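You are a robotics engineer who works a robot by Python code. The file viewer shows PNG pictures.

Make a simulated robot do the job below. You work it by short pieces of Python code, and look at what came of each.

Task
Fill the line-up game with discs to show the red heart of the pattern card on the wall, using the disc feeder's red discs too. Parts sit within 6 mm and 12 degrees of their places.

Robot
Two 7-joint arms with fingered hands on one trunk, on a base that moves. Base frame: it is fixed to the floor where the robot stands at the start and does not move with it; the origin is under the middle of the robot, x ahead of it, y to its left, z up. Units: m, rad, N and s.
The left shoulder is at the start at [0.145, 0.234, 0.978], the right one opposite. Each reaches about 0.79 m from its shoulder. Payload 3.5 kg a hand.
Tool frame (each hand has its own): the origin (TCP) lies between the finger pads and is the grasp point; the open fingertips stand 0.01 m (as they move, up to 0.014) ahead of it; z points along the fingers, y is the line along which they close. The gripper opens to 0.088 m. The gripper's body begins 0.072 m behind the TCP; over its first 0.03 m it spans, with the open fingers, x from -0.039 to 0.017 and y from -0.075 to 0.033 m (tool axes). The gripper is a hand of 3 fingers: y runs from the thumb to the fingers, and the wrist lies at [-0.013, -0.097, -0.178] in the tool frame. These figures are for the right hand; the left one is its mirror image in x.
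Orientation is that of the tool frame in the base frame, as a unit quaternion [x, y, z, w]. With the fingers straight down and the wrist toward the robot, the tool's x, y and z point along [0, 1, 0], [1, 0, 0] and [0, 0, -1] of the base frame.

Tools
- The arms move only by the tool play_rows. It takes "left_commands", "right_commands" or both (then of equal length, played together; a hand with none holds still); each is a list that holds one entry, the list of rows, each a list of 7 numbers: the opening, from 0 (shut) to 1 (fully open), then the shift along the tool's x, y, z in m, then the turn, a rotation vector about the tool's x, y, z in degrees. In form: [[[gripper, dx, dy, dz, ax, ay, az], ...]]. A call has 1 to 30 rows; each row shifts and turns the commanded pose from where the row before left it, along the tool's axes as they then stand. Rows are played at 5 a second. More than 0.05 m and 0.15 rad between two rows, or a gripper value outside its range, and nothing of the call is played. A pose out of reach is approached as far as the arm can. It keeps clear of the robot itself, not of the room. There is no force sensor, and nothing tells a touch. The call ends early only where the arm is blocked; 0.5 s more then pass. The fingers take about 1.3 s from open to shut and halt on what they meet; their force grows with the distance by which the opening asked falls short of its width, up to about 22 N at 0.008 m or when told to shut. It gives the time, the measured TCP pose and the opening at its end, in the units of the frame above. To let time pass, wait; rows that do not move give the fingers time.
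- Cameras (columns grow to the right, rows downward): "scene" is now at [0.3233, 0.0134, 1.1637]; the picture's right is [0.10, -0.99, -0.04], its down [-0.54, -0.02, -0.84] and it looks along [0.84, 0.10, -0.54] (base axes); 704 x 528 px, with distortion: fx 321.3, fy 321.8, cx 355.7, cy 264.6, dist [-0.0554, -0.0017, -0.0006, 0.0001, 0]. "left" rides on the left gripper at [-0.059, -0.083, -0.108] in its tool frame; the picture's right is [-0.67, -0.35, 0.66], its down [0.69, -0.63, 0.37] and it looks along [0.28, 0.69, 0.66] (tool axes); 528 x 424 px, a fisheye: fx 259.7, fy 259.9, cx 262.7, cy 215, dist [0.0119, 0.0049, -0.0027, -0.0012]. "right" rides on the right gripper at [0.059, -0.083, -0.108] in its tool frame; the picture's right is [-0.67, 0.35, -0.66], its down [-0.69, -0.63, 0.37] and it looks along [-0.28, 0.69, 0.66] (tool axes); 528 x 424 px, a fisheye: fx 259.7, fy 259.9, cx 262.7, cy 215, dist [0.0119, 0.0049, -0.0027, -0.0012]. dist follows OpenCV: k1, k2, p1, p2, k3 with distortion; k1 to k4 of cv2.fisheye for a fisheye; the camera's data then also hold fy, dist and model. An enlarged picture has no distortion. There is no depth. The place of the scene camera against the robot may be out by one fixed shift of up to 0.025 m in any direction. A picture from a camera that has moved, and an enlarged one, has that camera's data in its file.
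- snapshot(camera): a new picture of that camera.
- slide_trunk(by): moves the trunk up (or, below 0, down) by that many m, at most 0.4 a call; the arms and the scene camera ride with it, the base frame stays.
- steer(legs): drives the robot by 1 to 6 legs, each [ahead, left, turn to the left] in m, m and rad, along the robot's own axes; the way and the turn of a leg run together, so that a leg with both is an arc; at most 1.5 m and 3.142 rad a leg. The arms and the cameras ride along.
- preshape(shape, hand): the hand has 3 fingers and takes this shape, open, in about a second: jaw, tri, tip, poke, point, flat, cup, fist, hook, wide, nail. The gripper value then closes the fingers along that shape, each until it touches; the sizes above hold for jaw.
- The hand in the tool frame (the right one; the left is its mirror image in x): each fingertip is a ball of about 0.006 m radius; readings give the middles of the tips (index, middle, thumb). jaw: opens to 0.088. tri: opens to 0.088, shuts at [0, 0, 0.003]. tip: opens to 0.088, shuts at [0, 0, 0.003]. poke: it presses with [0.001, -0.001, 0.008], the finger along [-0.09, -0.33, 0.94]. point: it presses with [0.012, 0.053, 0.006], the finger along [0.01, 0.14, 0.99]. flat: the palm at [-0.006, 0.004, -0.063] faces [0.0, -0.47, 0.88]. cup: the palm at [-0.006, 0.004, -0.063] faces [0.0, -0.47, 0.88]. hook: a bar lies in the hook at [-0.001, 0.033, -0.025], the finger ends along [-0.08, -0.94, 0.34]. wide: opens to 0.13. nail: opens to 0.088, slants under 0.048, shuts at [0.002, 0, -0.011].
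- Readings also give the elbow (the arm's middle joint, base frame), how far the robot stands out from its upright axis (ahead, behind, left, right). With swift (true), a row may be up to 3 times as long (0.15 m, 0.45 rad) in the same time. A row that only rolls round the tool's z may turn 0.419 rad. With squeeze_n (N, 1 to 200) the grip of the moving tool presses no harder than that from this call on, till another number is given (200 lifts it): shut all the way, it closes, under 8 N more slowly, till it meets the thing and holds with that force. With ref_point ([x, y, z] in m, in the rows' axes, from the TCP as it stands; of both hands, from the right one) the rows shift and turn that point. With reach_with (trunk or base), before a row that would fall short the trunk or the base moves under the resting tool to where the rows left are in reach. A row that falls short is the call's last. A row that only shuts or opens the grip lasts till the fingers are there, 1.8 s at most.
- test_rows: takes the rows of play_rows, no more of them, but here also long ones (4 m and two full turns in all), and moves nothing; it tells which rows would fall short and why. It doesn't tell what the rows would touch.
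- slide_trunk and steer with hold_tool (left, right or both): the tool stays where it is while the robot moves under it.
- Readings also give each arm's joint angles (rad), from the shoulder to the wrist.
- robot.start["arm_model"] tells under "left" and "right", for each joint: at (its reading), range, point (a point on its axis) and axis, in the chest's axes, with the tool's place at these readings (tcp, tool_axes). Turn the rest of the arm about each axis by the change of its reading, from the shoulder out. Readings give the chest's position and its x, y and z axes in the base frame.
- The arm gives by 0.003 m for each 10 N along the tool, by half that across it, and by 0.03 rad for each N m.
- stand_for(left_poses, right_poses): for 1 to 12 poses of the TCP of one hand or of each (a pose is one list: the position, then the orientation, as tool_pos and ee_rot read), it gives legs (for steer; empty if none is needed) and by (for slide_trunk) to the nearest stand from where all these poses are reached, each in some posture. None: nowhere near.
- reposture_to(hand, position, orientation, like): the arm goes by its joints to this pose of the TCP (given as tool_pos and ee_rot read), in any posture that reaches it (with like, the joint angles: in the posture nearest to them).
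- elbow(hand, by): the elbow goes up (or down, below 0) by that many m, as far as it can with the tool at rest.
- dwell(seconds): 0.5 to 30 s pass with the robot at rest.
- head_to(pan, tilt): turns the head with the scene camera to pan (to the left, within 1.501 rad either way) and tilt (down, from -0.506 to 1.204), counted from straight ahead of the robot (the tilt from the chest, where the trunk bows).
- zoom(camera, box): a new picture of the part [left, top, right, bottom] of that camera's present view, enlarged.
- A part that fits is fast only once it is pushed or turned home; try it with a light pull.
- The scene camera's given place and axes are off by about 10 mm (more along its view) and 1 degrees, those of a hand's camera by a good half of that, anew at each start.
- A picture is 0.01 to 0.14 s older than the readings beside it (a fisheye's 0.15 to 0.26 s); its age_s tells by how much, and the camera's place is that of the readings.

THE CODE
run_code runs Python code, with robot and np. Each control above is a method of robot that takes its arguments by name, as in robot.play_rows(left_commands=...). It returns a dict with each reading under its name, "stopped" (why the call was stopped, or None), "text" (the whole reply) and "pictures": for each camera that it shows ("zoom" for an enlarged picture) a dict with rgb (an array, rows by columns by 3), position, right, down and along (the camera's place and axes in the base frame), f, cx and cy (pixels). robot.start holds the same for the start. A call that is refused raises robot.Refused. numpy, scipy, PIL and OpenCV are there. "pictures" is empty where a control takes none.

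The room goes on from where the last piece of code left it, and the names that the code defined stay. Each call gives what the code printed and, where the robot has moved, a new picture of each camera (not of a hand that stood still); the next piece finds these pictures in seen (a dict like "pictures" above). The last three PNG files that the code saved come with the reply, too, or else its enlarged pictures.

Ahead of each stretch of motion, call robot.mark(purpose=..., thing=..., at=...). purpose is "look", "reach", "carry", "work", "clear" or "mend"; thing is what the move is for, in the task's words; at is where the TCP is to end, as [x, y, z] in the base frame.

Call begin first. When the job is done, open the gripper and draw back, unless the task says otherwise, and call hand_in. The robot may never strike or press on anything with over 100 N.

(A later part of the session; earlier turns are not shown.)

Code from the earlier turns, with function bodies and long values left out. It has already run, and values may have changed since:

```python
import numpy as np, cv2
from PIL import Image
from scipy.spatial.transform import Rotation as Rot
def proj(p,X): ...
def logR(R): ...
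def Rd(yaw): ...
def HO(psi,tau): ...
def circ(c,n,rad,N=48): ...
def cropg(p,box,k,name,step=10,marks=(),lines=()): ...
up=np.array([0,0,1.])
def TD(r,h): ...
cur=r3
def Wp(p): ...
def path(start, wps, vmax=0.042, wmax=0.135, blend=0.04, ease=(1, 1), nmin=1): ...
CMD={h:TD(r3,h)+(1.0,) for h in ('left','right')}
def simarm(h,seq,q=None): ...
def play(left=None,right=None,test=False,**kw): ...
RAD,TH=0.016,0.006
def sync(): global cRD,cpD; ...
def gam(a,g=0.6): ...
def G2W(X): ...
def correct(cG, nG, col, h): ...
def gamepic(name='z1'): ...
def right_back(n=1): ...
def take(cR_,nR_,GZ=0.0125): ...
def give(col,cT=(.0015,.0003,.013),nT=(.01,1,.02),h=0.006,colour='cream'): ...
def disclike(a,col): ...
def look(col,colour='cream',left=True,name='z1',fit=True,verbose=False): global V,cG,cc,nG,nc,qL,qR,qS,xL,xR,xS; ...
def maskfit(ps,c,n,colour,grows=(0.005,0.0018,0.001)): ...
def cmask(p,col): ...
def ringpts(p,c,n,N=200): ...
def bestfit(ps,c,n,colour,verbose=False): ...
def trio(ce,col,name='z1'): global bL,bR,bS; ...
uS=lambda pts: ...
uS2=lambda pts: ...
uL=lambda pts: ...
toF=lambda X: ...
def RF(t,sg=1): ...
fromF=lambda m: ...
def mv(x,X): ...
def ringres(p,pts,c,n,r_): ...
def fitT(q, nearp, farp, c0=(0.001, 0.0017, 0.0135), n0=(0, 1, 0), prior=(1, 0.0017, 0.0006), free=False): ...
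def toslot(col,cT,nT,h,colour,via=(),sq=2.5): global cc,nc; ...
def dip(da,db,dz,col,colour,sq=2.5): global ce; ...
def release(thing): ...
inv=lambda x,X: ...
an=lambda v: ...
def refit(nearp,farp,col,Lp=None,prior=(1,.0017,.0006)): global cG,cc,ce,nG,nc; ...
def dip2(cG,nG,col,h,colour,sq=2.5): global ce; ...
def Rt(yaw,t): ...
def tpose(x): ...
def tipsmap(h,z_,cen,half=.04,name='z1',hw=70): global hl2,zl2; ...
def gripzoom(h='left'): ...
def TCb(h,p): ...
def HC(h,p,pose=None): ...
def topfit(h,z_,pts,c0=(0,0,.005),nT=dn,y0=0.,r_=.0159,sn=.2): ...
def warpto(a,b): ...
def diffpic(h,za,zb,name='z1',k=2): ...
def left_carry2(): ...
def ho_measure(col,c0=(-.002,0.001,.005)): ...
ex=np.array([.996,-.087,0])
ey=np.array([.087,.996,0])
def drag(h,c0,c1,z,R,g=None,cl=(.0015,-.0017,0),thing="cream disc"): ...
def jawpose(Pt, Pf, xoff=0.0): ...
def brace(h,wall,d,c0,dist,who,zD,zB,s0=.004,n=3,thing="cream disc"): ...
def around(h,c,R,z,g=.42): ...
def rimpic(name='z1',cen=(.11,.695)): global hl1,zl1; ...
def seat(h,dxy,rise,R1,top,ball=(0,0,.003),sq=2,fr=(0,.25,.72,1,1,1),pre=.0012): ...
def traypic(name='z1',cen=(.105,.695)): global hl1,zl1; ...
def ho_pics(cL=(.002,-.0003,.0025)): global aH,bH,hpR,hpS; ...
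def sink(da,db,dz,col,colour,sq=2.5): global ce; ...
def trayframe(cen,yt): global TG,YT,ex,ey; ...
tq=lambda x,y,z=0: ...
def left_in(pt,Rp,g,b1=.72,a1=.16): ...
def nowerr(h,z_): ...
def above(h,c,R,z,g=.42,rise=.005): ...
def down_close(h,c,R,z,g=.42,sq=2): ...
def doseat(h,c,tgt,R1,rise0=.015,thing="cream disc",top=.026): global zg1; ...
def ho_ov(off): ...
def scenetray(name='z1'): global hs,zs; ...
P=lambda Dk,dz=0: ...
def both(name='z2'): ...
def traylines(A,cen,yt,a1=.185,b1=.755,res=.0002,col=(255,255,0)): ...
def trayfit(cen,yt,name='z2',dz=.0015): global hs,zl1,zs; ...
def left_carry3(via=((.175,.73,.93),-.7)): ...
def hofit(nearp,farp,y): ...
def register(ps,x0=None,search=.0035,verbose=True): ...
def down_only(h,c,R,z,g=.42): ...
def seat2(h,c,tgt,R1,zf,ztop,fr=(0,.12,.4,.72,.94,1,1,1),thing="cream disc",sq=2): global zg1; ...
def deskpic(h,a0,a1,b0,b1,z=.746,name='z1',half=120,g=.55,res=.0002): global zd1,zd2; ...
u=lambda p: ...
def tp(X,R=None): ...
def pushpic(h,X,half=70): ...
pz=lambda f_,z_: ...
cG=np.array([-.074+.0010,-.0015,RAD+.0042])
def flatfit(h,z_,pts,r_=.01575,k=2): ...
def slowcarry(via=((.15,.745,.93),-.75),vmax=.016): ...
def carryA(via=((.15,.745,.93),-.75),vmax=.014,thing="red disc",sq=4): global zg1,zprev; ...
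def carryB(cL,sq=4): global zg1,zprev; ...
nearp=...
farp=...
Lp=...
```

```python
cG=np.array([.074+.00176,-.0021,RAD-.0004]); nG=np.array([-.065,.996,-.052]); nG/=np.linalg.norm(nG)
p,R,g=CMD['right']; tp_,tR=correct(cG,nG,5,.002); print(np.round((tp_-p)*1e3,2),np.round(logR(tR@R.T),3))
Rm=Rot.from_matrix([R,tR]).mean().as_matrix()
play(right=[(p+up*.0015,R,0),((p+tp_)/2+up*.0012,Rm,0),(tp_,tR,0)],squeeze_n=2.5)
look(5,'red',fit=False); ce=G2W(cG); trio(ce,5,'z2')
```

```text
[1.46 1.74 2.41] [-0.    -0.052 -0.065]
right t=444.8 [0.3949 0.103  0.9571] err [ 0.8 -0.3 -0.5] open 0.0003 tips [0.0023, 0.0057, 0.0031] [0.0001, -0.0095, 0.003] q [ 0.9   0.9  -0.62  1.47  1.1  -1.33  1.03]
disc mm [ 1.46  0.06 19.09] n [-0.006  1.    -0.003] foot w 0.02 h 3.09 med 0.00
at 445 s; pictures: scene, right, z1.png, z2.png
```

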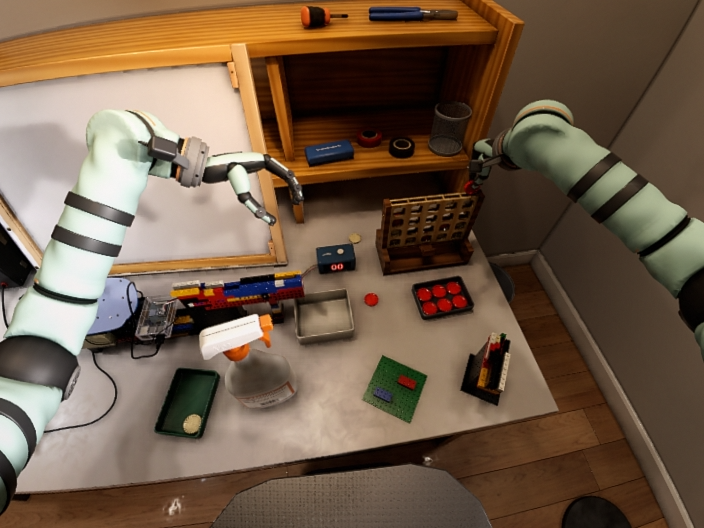

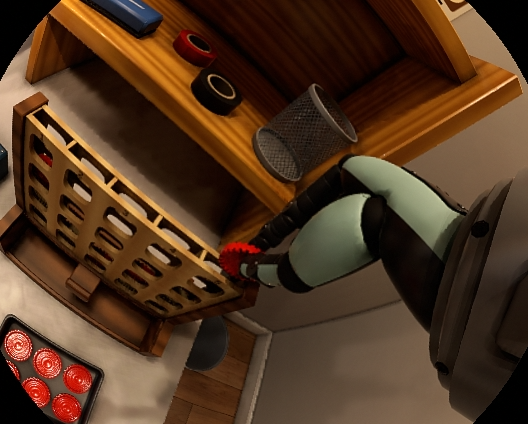

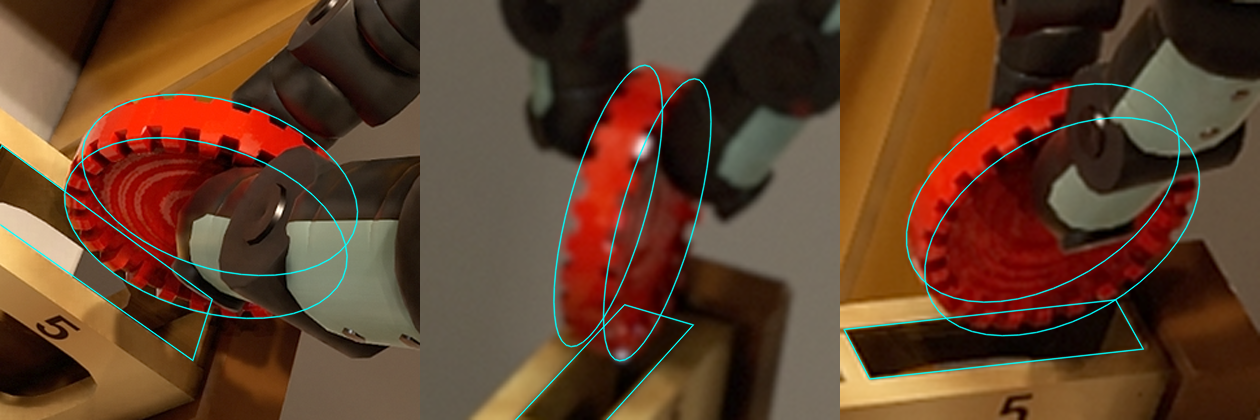

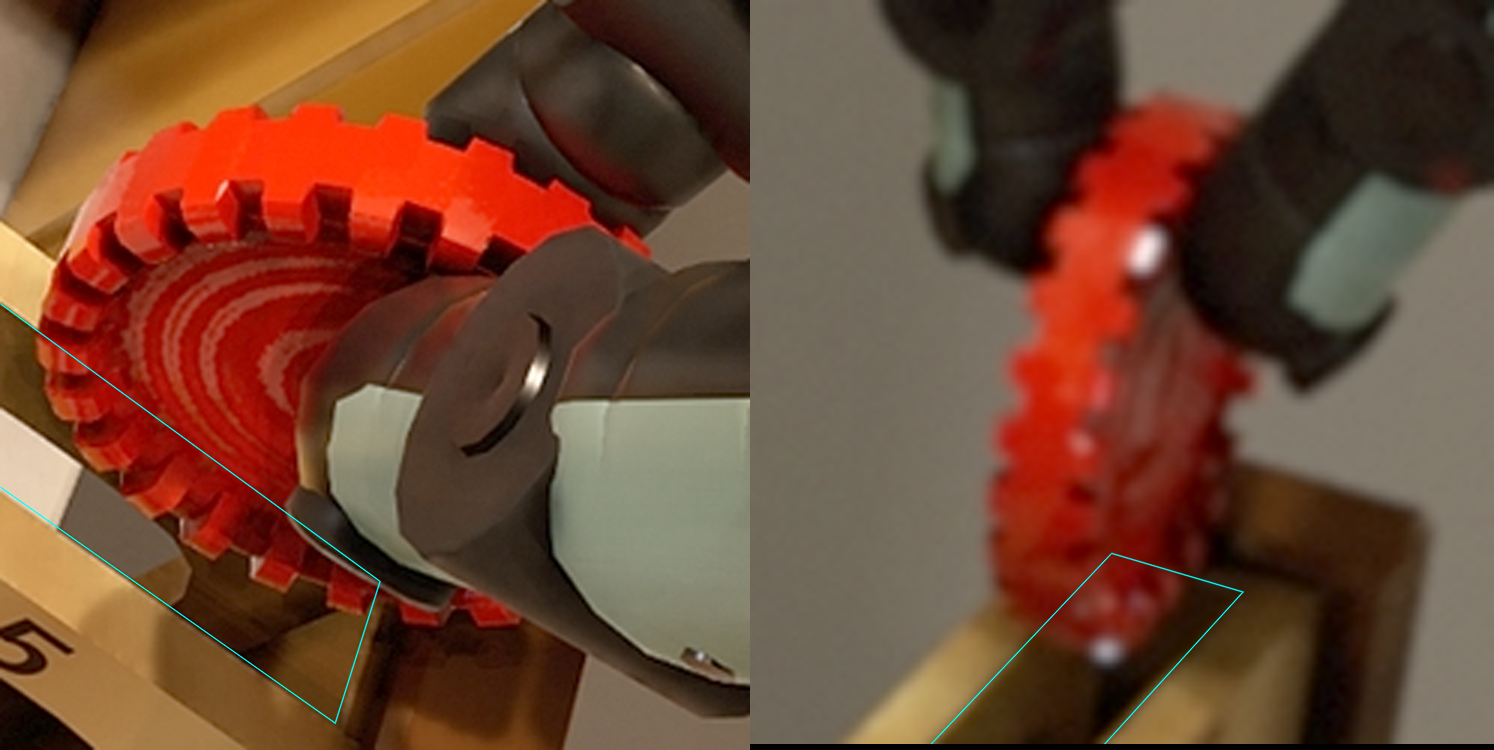

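```python
cG=np.array([.074+.0014,-.0002,RAD+.0032]); nG=np.array([-.003,1,-.002])
dip2(cG,nG,5,-.003,'red')
```

```text
corr [ 0.18  1.4  -6.2 ] [-0.    -0.002 -0.003]
right t=445.7 [0.394  0.1033 0.952 ] err [-0.3 -1.4  0.6] open 0.0003 tips [0.0023, 0.0057, 0.0031] [0.0001, -0.0095, 0.003] q [ 0.89  0.89 -0.62  1.46  1.08 -1.32  1.03]
disc mm [-0.48  0.84 13.87] n [-0.004  1.    -0.004] foot w 0.79 h -2.13 med 0.00
at 446 s; pictures: scene, right, z1.png, z2.png
```

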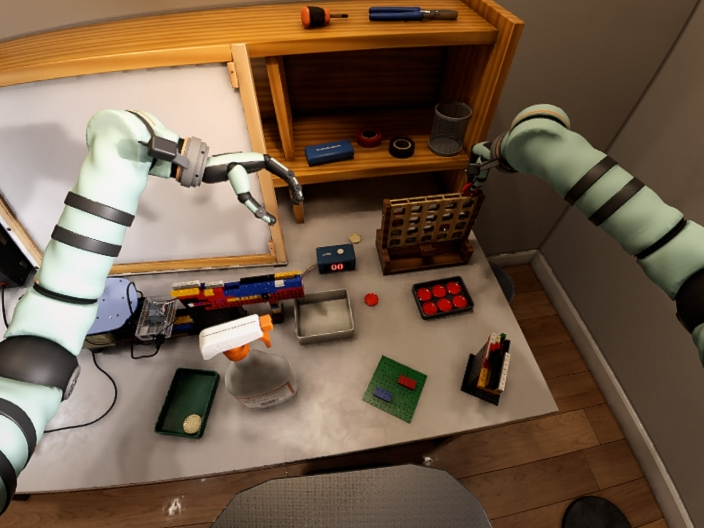

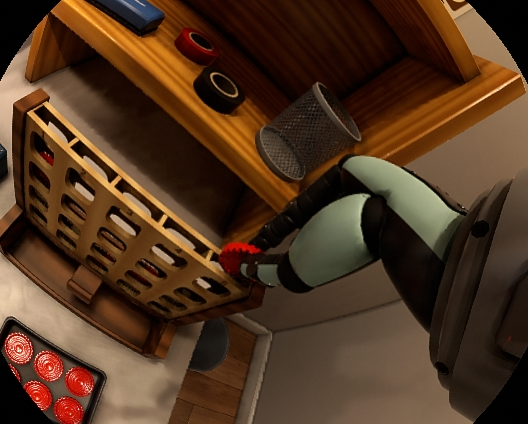

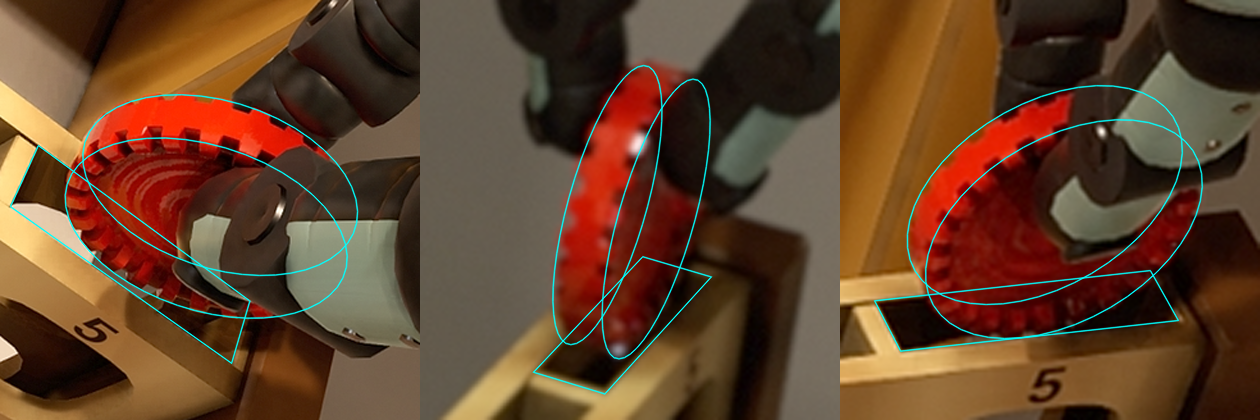

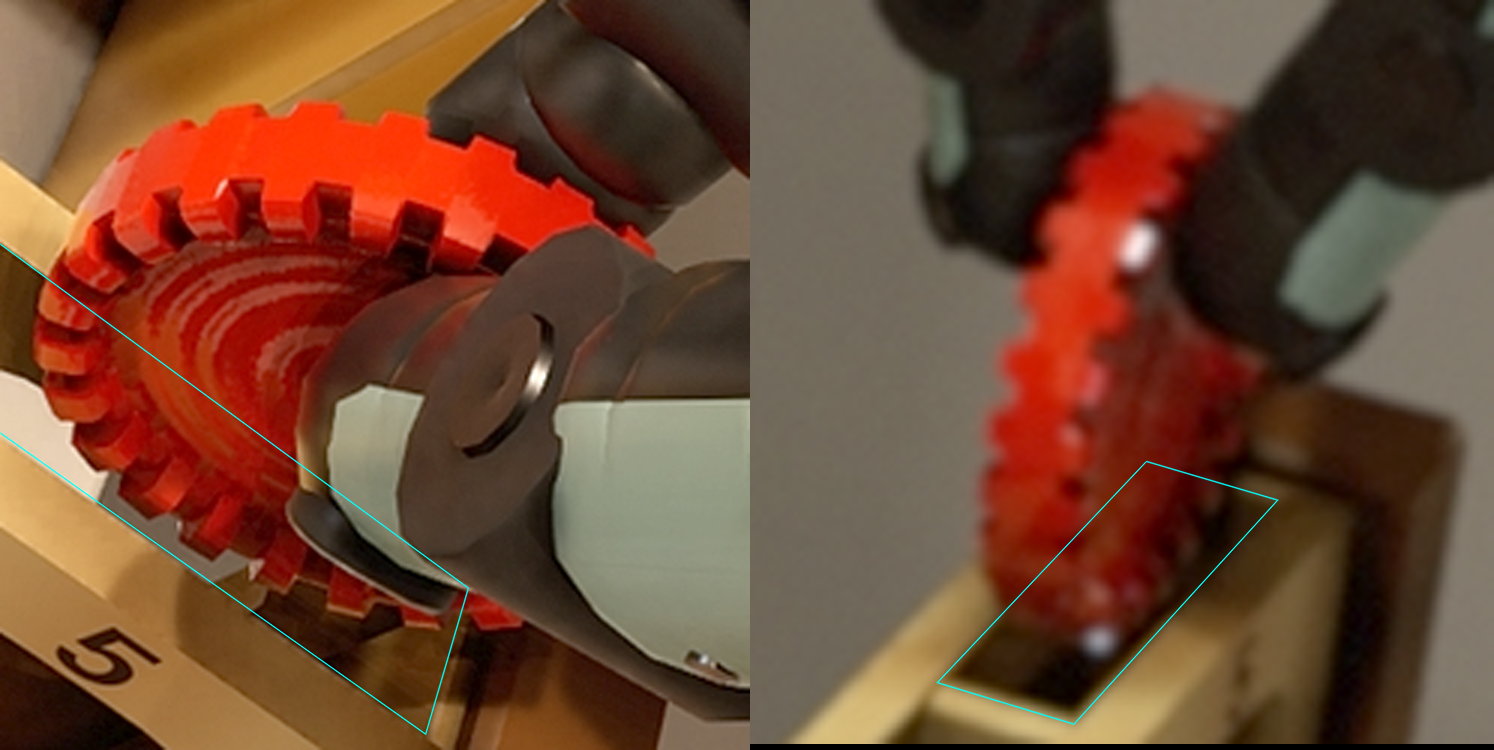

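```python
sink(-.0011,-.0002,-.0160,5,'red')
```

```text
right t=446.9 [0.3947 0.1025 0.9347] err [ 1.5 -1.9 -0.7] open 0.0003 tips [0.0023, 0.0057, 0.0031] [0.0001, -0.0095, 0.003] q [ 0.86  0.88 -0.63  1.45  1.05 -1.28  1.02]
disc mm [-0.29 -0.93 -3.48] n [-0.004  1.    -0.004] foot w -0.99 h -19.48 med 0.00
at 449 s; pictures: scene, right, z1.png
```

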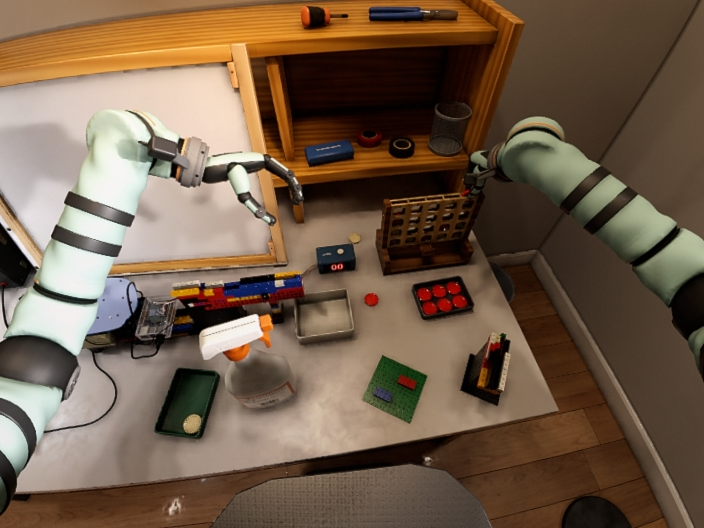

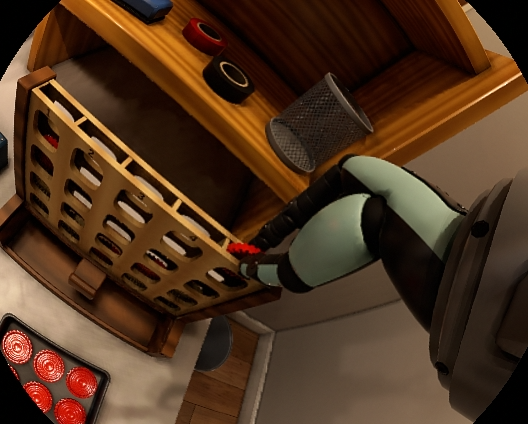

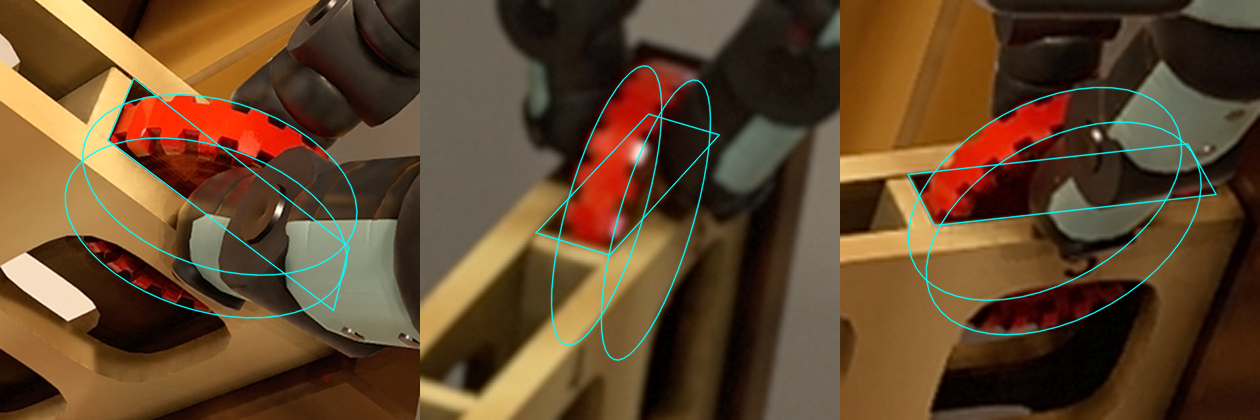

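```python
s1=release("red disc"); play(right=s1[:2]); gamepic(); scenetray('z2')
```

```text
right t=451.1 [0.3933 0.103  0.9427] err [ 0.1 -1.4 -0.7] open 0.0221 tips [0.0002, 0.0176, 0.0038] [0.0001, -0.0187, 0.0033] q [ 0.87  0.89 -0.62  1.47  1.06 -1.3   1.03]
at 451 s; pictures: scene, right, z1.png, z2.png
```

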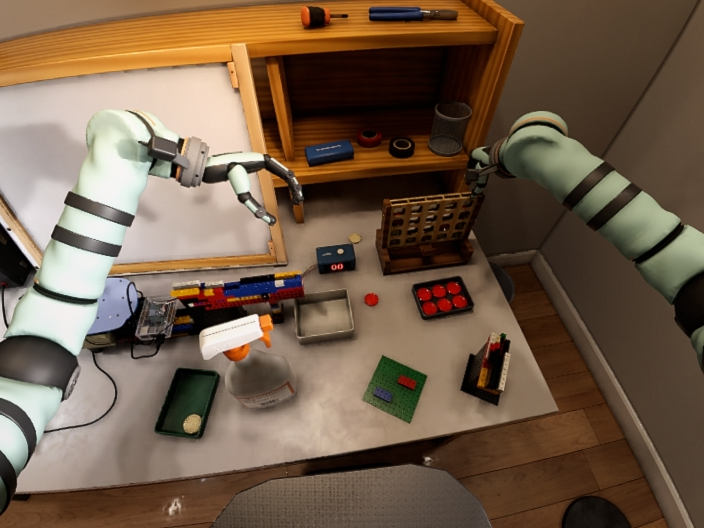

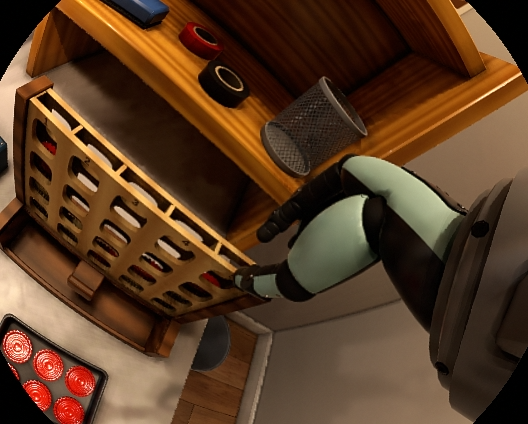

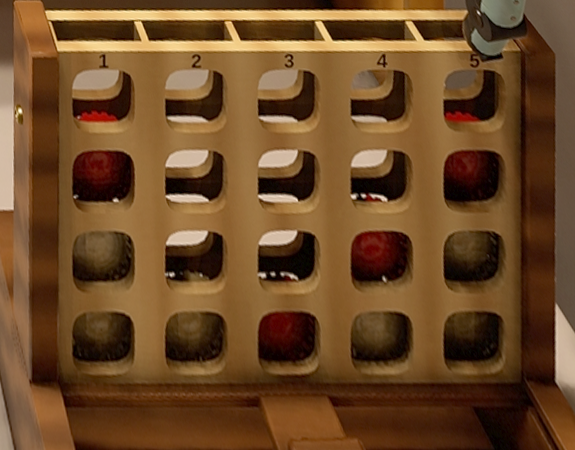

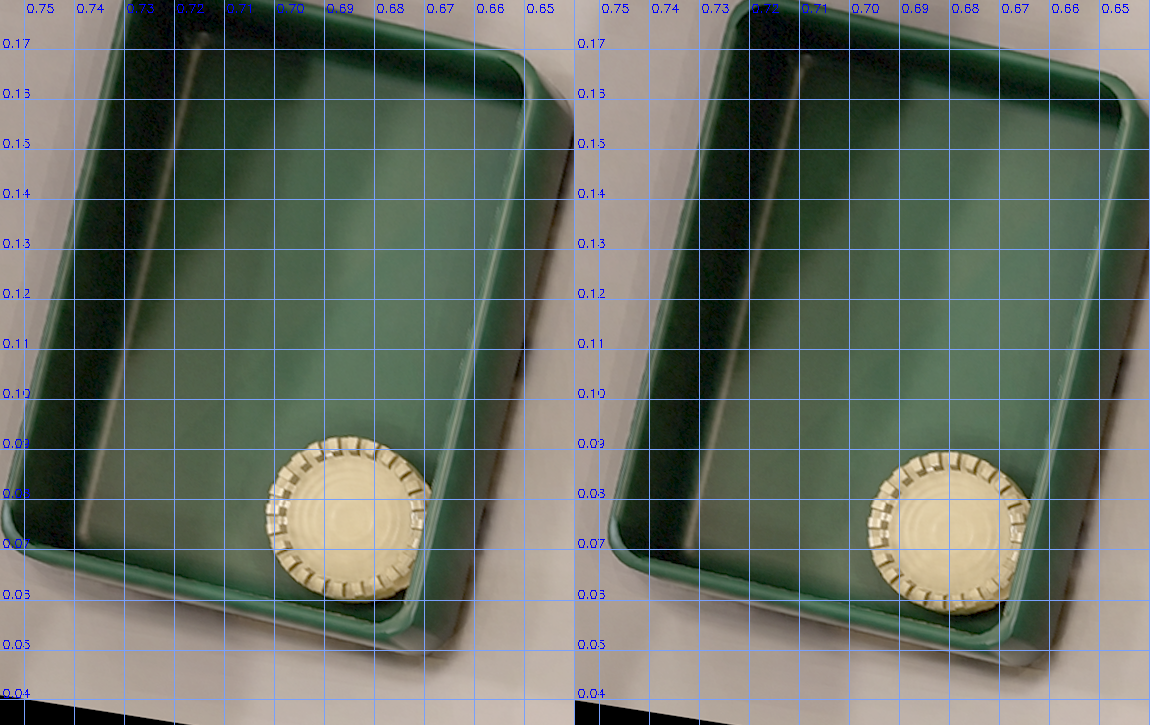

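```python
trayframe((.115,.6945),-.23)
c6=np.array([.0760,.6835,0]); wall=c6-ex*((c6-tq(-57.3,0))@ex); print(wall,(c6-wall)@ex)
B=np.array([wall[0],wall[1],.7552])+ex*.010; D0=np.array([c6[0],c6[1],.752])+ex*.0048
ph,Rh,gh=jawpose(B+up*.012,D0+up*.012,.001); print(ph,np.round(Rh,2),gh)
robot.mark(purpose="reach", thing="cream disc in the green tray", at=Wp(ph-up*.012)); sync()
seqL=path(CMD['left'],[((.25,.66,1.06),HO(-.6,.3)[0],.35),((.16,.72,.93),Rd(-.55),.2),(ph+np.array([.005,.005,.045]),Rh,gh),(ph,Rh,gh)]); simarm('left',seqL)
play(left=seqL,right=right_back(12))
traypic(); both()
```

```text
[0.0547 0.6885 0.    ] 0.02183476335367746
[0.0729 0.6832 0.7685] [[ 0.23  0.96 -0.18]
 [ 0.97 -0.22  0.04]
 [ 0.   -0.19 -0.98]] 0.04758340857305032
left 15 rows; bottle 0.052 margin 0.12 err 0.0000 |q6| 1.55 dq 0.17 [-0.31  0.47 -0.16  2.26  0.78 -1.55  0.61] elbow [-0.25  0.81  0.94]
left t=454.8 [0.0704 0.6842 0.77  ] err [-2.5  1.   1.5] open 0.0047 tips [-0.005, 0.0074, 0.0033] [0.0001, -0.0073, 0.0024] q [-0.3   0.46 -0.15  2.25  0.79 -1.56  0.6 ]
right t=454.8 [0.2248 0.4044 1.0827] err [0.9 0.7 1.2] open 0.0218 tips [0.0002, 0.0176, 0.0038] [0.0001, -0.0187, 0.0033] q [ 0.72  0.69 -0.6   2.3   0.8  -1.03  0.83]
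at 455 s; pictures: scene, right, left, z1.png, z2.png
```

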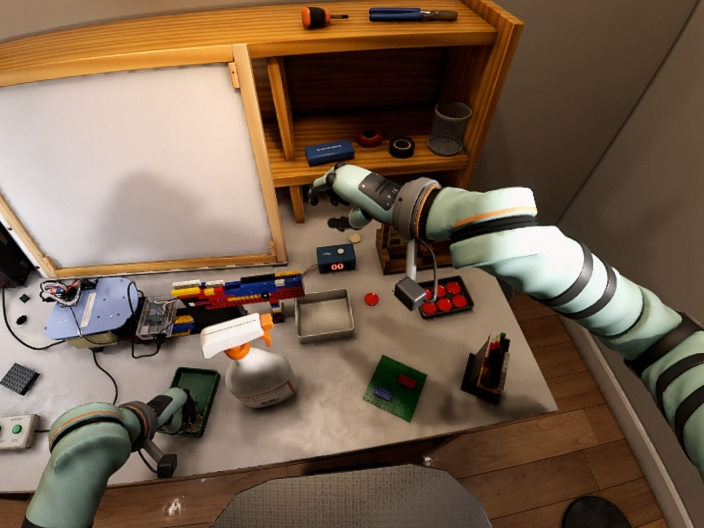

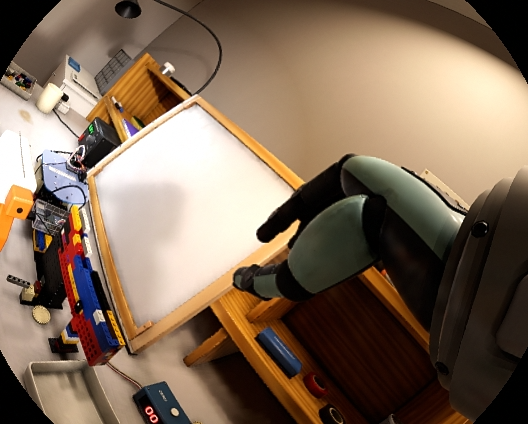

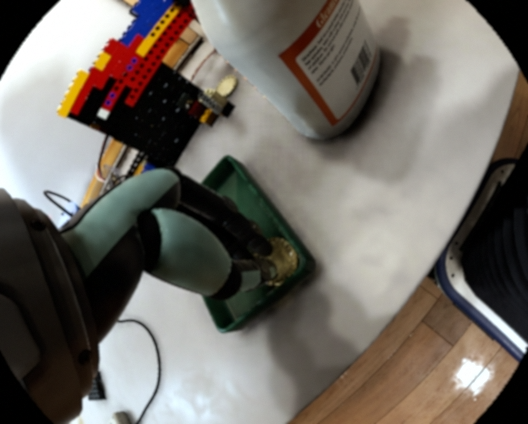

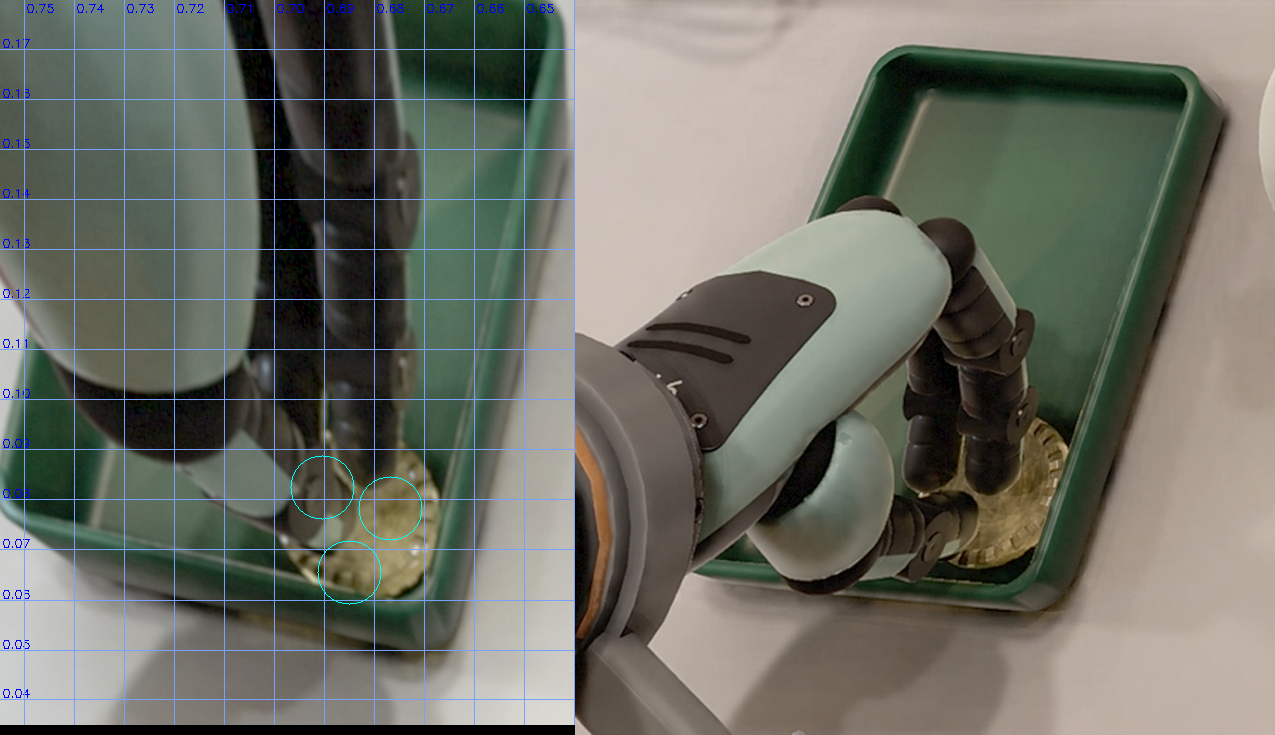

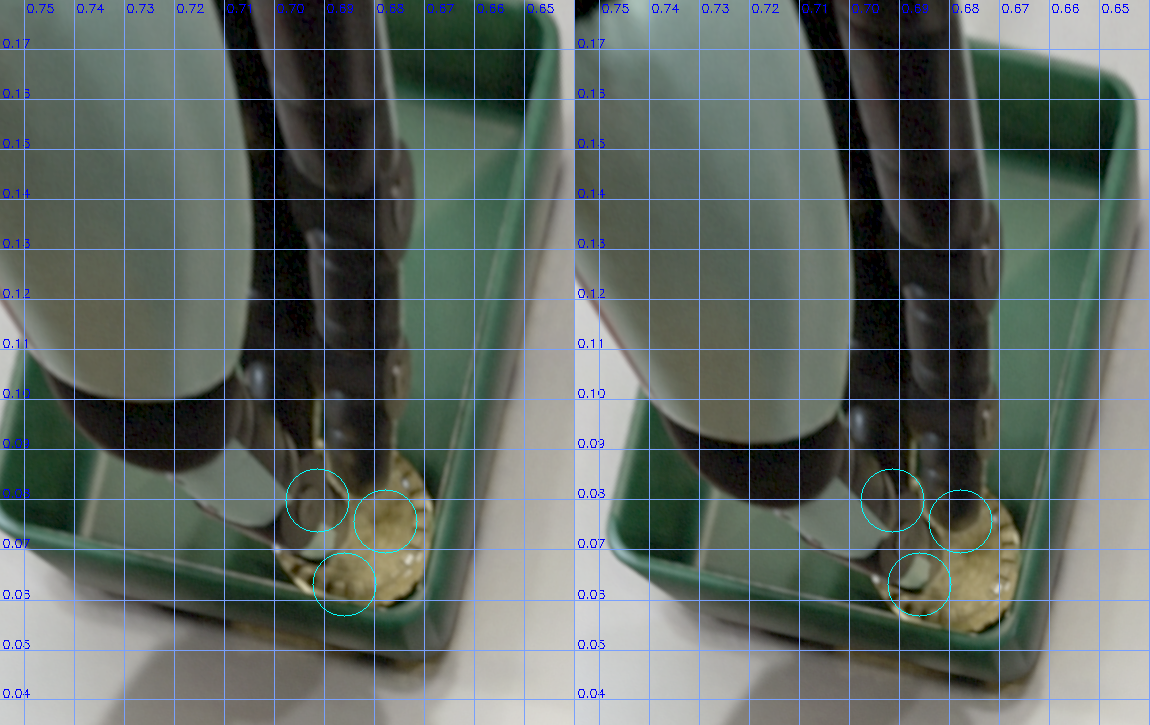

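```python
sh_=ex*.0018
seqb=brace('left',wall+sh_,ex,c6+sh_*.5,.022,'fingers',.7525,.7557,s0=.0048,n=4)
print([ (np.round(s_[0],4),round(s_[2],3)) for s_ in seqb])
play(left=seqb[:-4],squeeze_n=4)
pushpic('left',(.075,.684,.75)); print(nowerr('left',gripzoom('left')),cur['left_fingertips'])
```

```text
[(array([0.0734, 0.6831, 0.766 ]), 0.037), (array([0.0742, 0.6829, 0.7596]), 0.037), (array([0.0742, 0.6829, 0.757 ]), 0.037), (array([0.0768, 0.6823, 0.7571]), 0.1), (array([0.0794, 0.6817, 0.7571]), 0.162), (array([0.082 , 0.6811, 0.7571]), 0.225), (array([0.0846, 0.6805, 0.7571]), 0.288)]
left t=455.9 [0.0741 0.6849 0.7608] err [-0.1  2.   3.8] open 0.0036 tips [-0.0052, 0.0052, 0.0014] [-0.0001, -0.0083, 0.0026] q [-0.29  0.45 -0.16  2.21  0.78 -1.54  0.59]
(array([-0.6,  1.3,  3.9]), array([-0.0052,  0.0036, -0.0039])) [[-0.0052, 0.0052, 0.0014], [0.0094, 0.0067, 0.0031], [-0.0001, -0.0083, 0.0026]]
at 456 s; pictures: scene, left, z1.png
```

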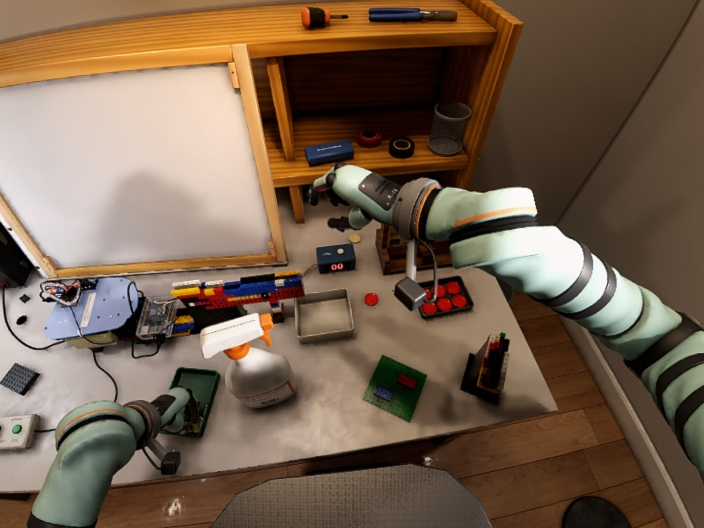

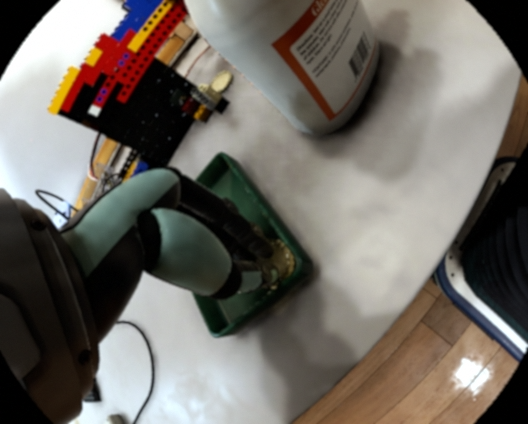

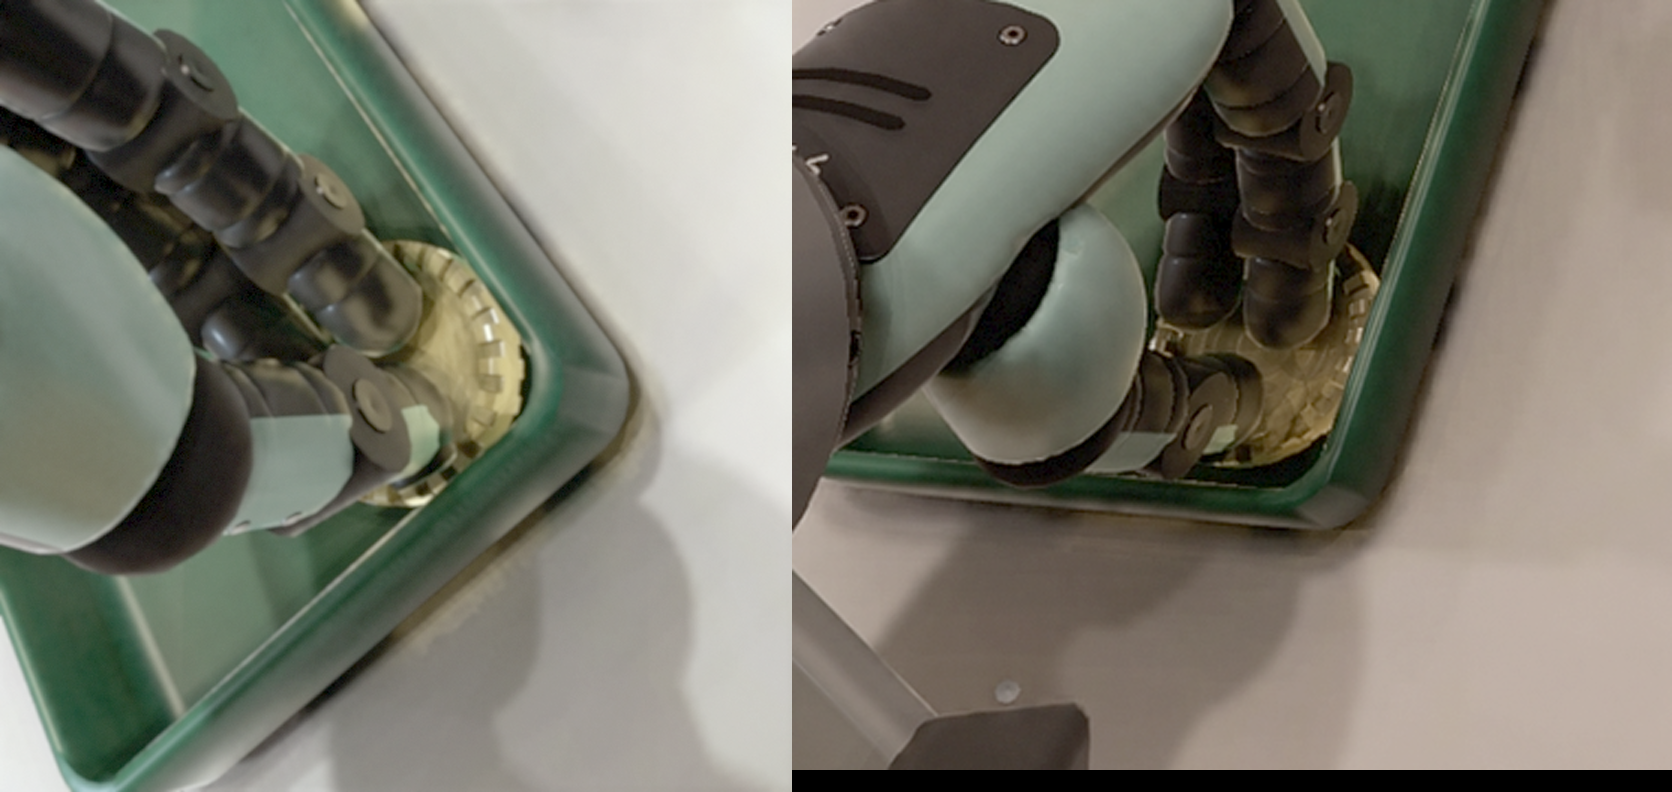

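```python
zg0=gripzoom('left'); q=TCb('left',zg0); pm,Rm=TD(cur,'left')
L=[]
for z_ in (.7485,):
    cT=Rm.T@(np.array([.0752,.6845,z_])-pm); L.append(proj(q,circ(cT,Rm.T@up,.01575,90)))
for t_ in cur['left_fingertips']:
    Y=np.array(t_); L.append(proj(q,circ(Y,(Y-q['position'])/np.linalg.norm(Y-q['position']),.0063,40)))
w0=Rm.T@(np.array([*wall[:2],.7595])-pm); L.append(proj(q,np.array([w0+Rm.T@ey*s_ for s_ in np.linspace(-.02,.04,12)])))
Image.fromarray(cropg(dict(rgb=gam(zg0['rgb'],.55)),(0,0,528,528),2,None,lines=L)).save('z1.png')
```

```text
at 456 s; pictures: z1.png
```

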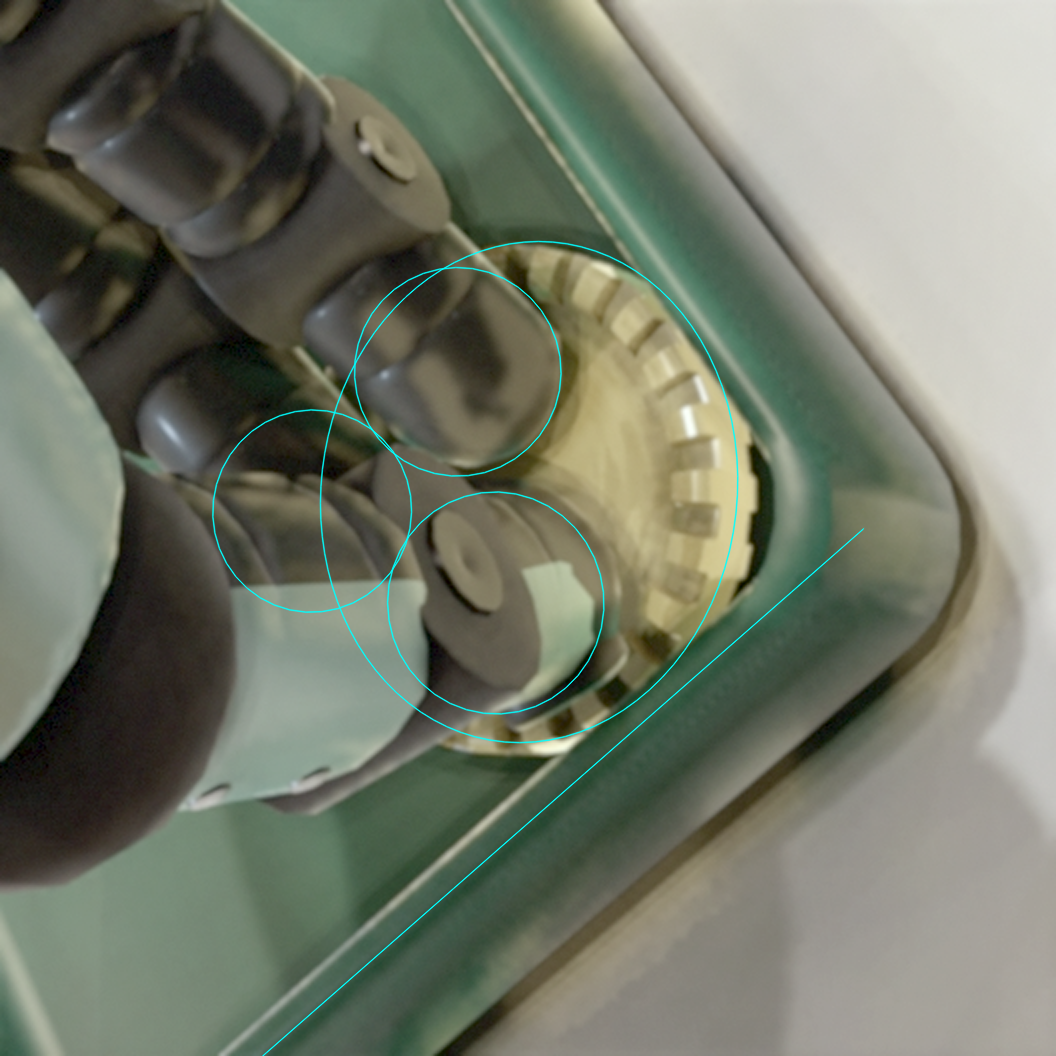

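```python
play(left=seqb[-4:],squeeze_n=4)
traypic(); both()
```

```text
left t=457.2 [0.0834 0.68   0.7624] err [-1.2 -0.5  5.3] open 0.0314 tips [-0.0051, 0.0242, 0.0033] [0.0003, -0.0173, 0.0021] q [-0.34  0.45 -0.16  2.22  0.68 -1.34  0.51]
at 457 s; pictures: scene, left, z1.png, z2.png
```

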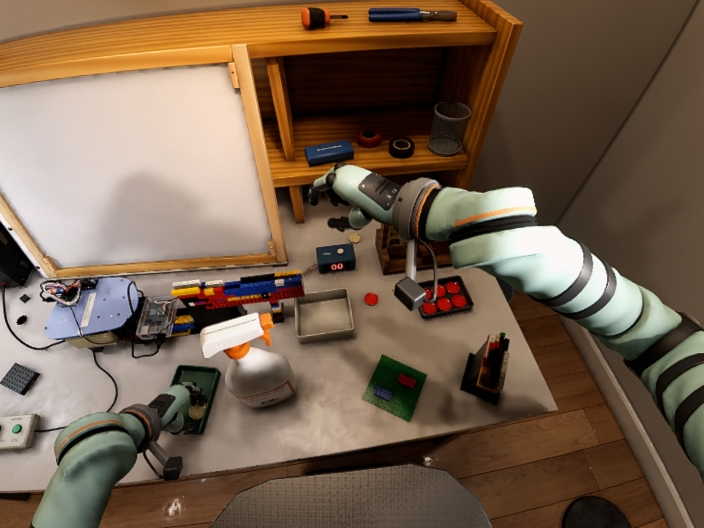

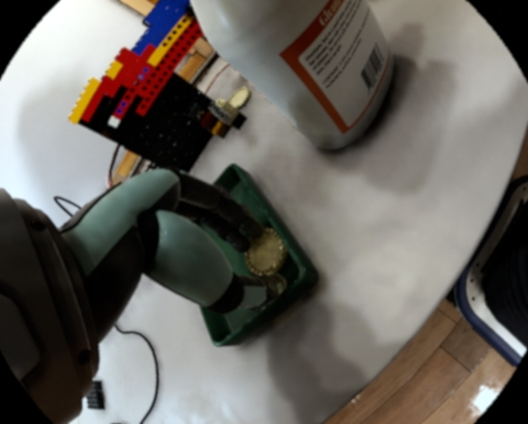

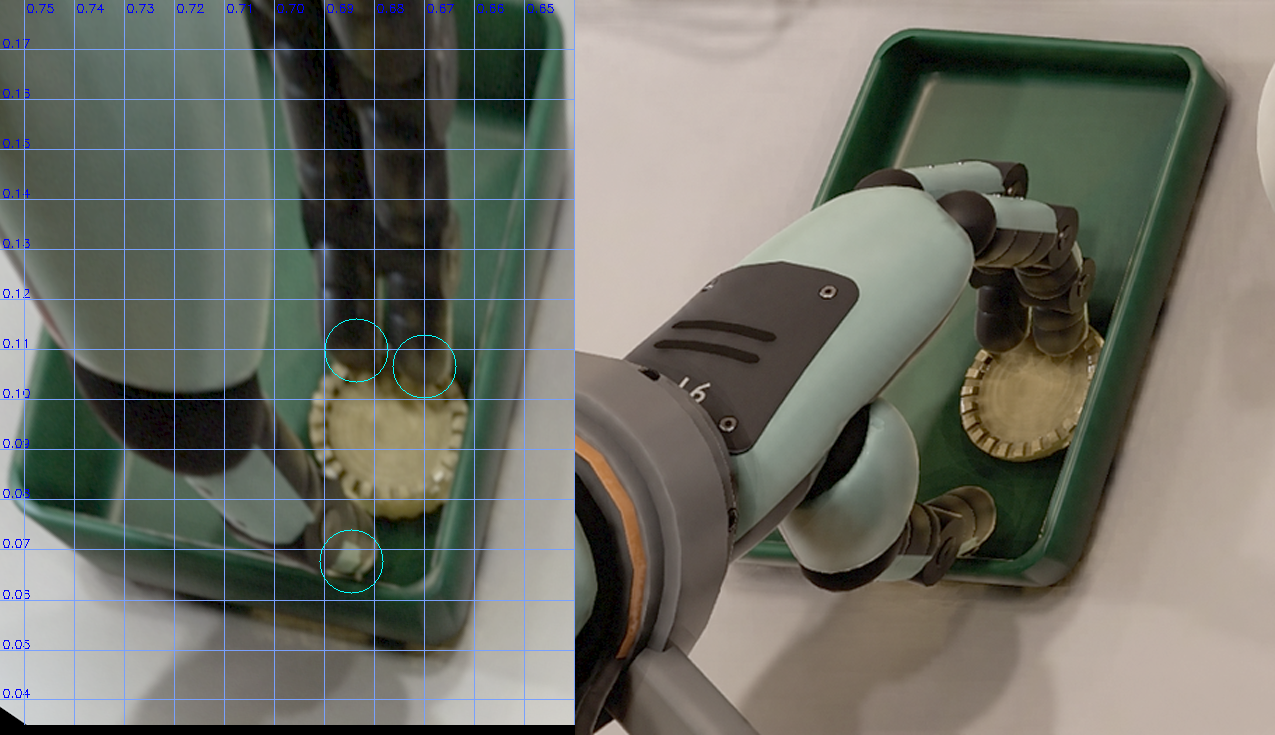

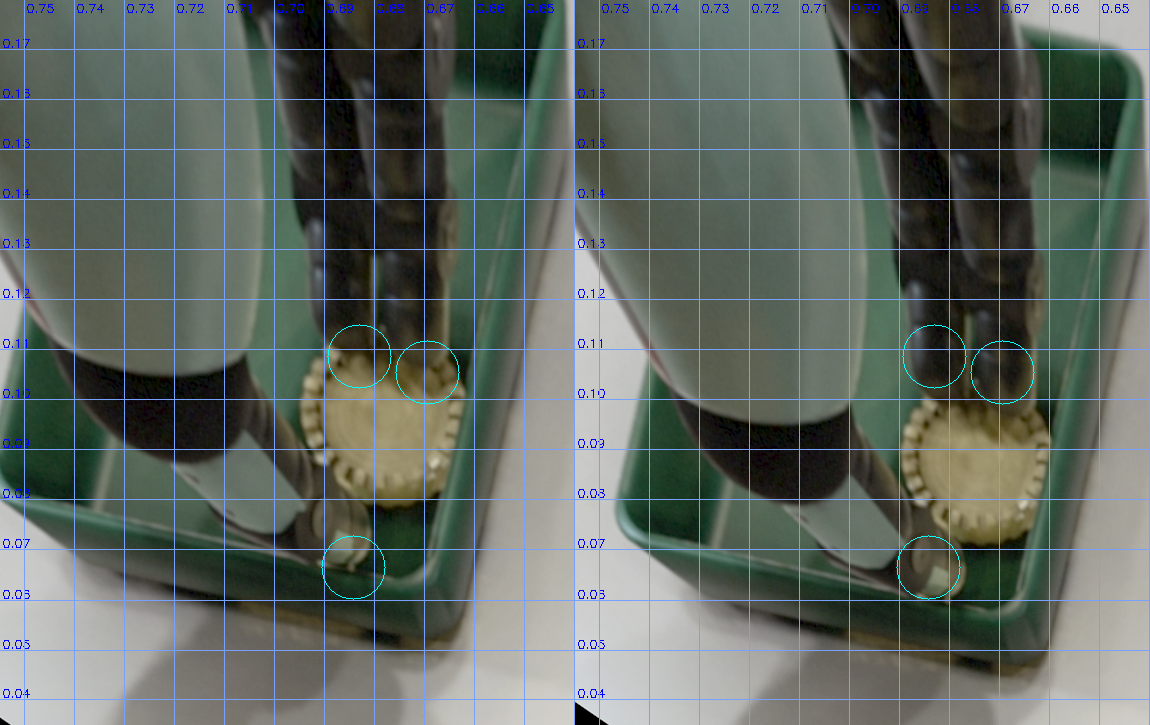

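```python
Rp=Rd(-.21); cN=(.0968,.6782)
robot.mark(purpose="reach", thing="cream disc in the green tray", at=Wp((cN[0],cN[1],.7518)))
seq=above('left',cN,Rp,.760,g=.42,rise=.007); simarm('left',seq)
play(left=seq)
deskpic('left',.045,.145,.635,.735,z=.7495)
zg0=gripzoom('left'); Image.fromarray(cropg(dict(rgb=gam(zg0['rgb'],.55)),(0,0,528,528),2,None)).save('z2.png')
```

```text
left 4 rows; bottle 0.045 margin 0.28 err 0.0000 |q6| 1.21 dq 0.07 [-0.36  0.42 -0.17  2.21  0.58 -1.21  0.47] elbow [-0.27  0.79  0.94]
left t=458.6 [0.095 0.678 0.76 ] err [-1.9  1.4  0. ] open 0.0356 tips [-0.0049, 0.0239, 0.0037] [-0.0008, -0.0253, 0.0016] q [-0.35  0.43 -0.16  2.2   0.59 -1.22  0.48]
(array([-1.1,  1.1, -0.3]), array([0.0027, 0.0052, 0.0009]))
at 459 s; pictures: scene, left, z1.png, z2.png
```

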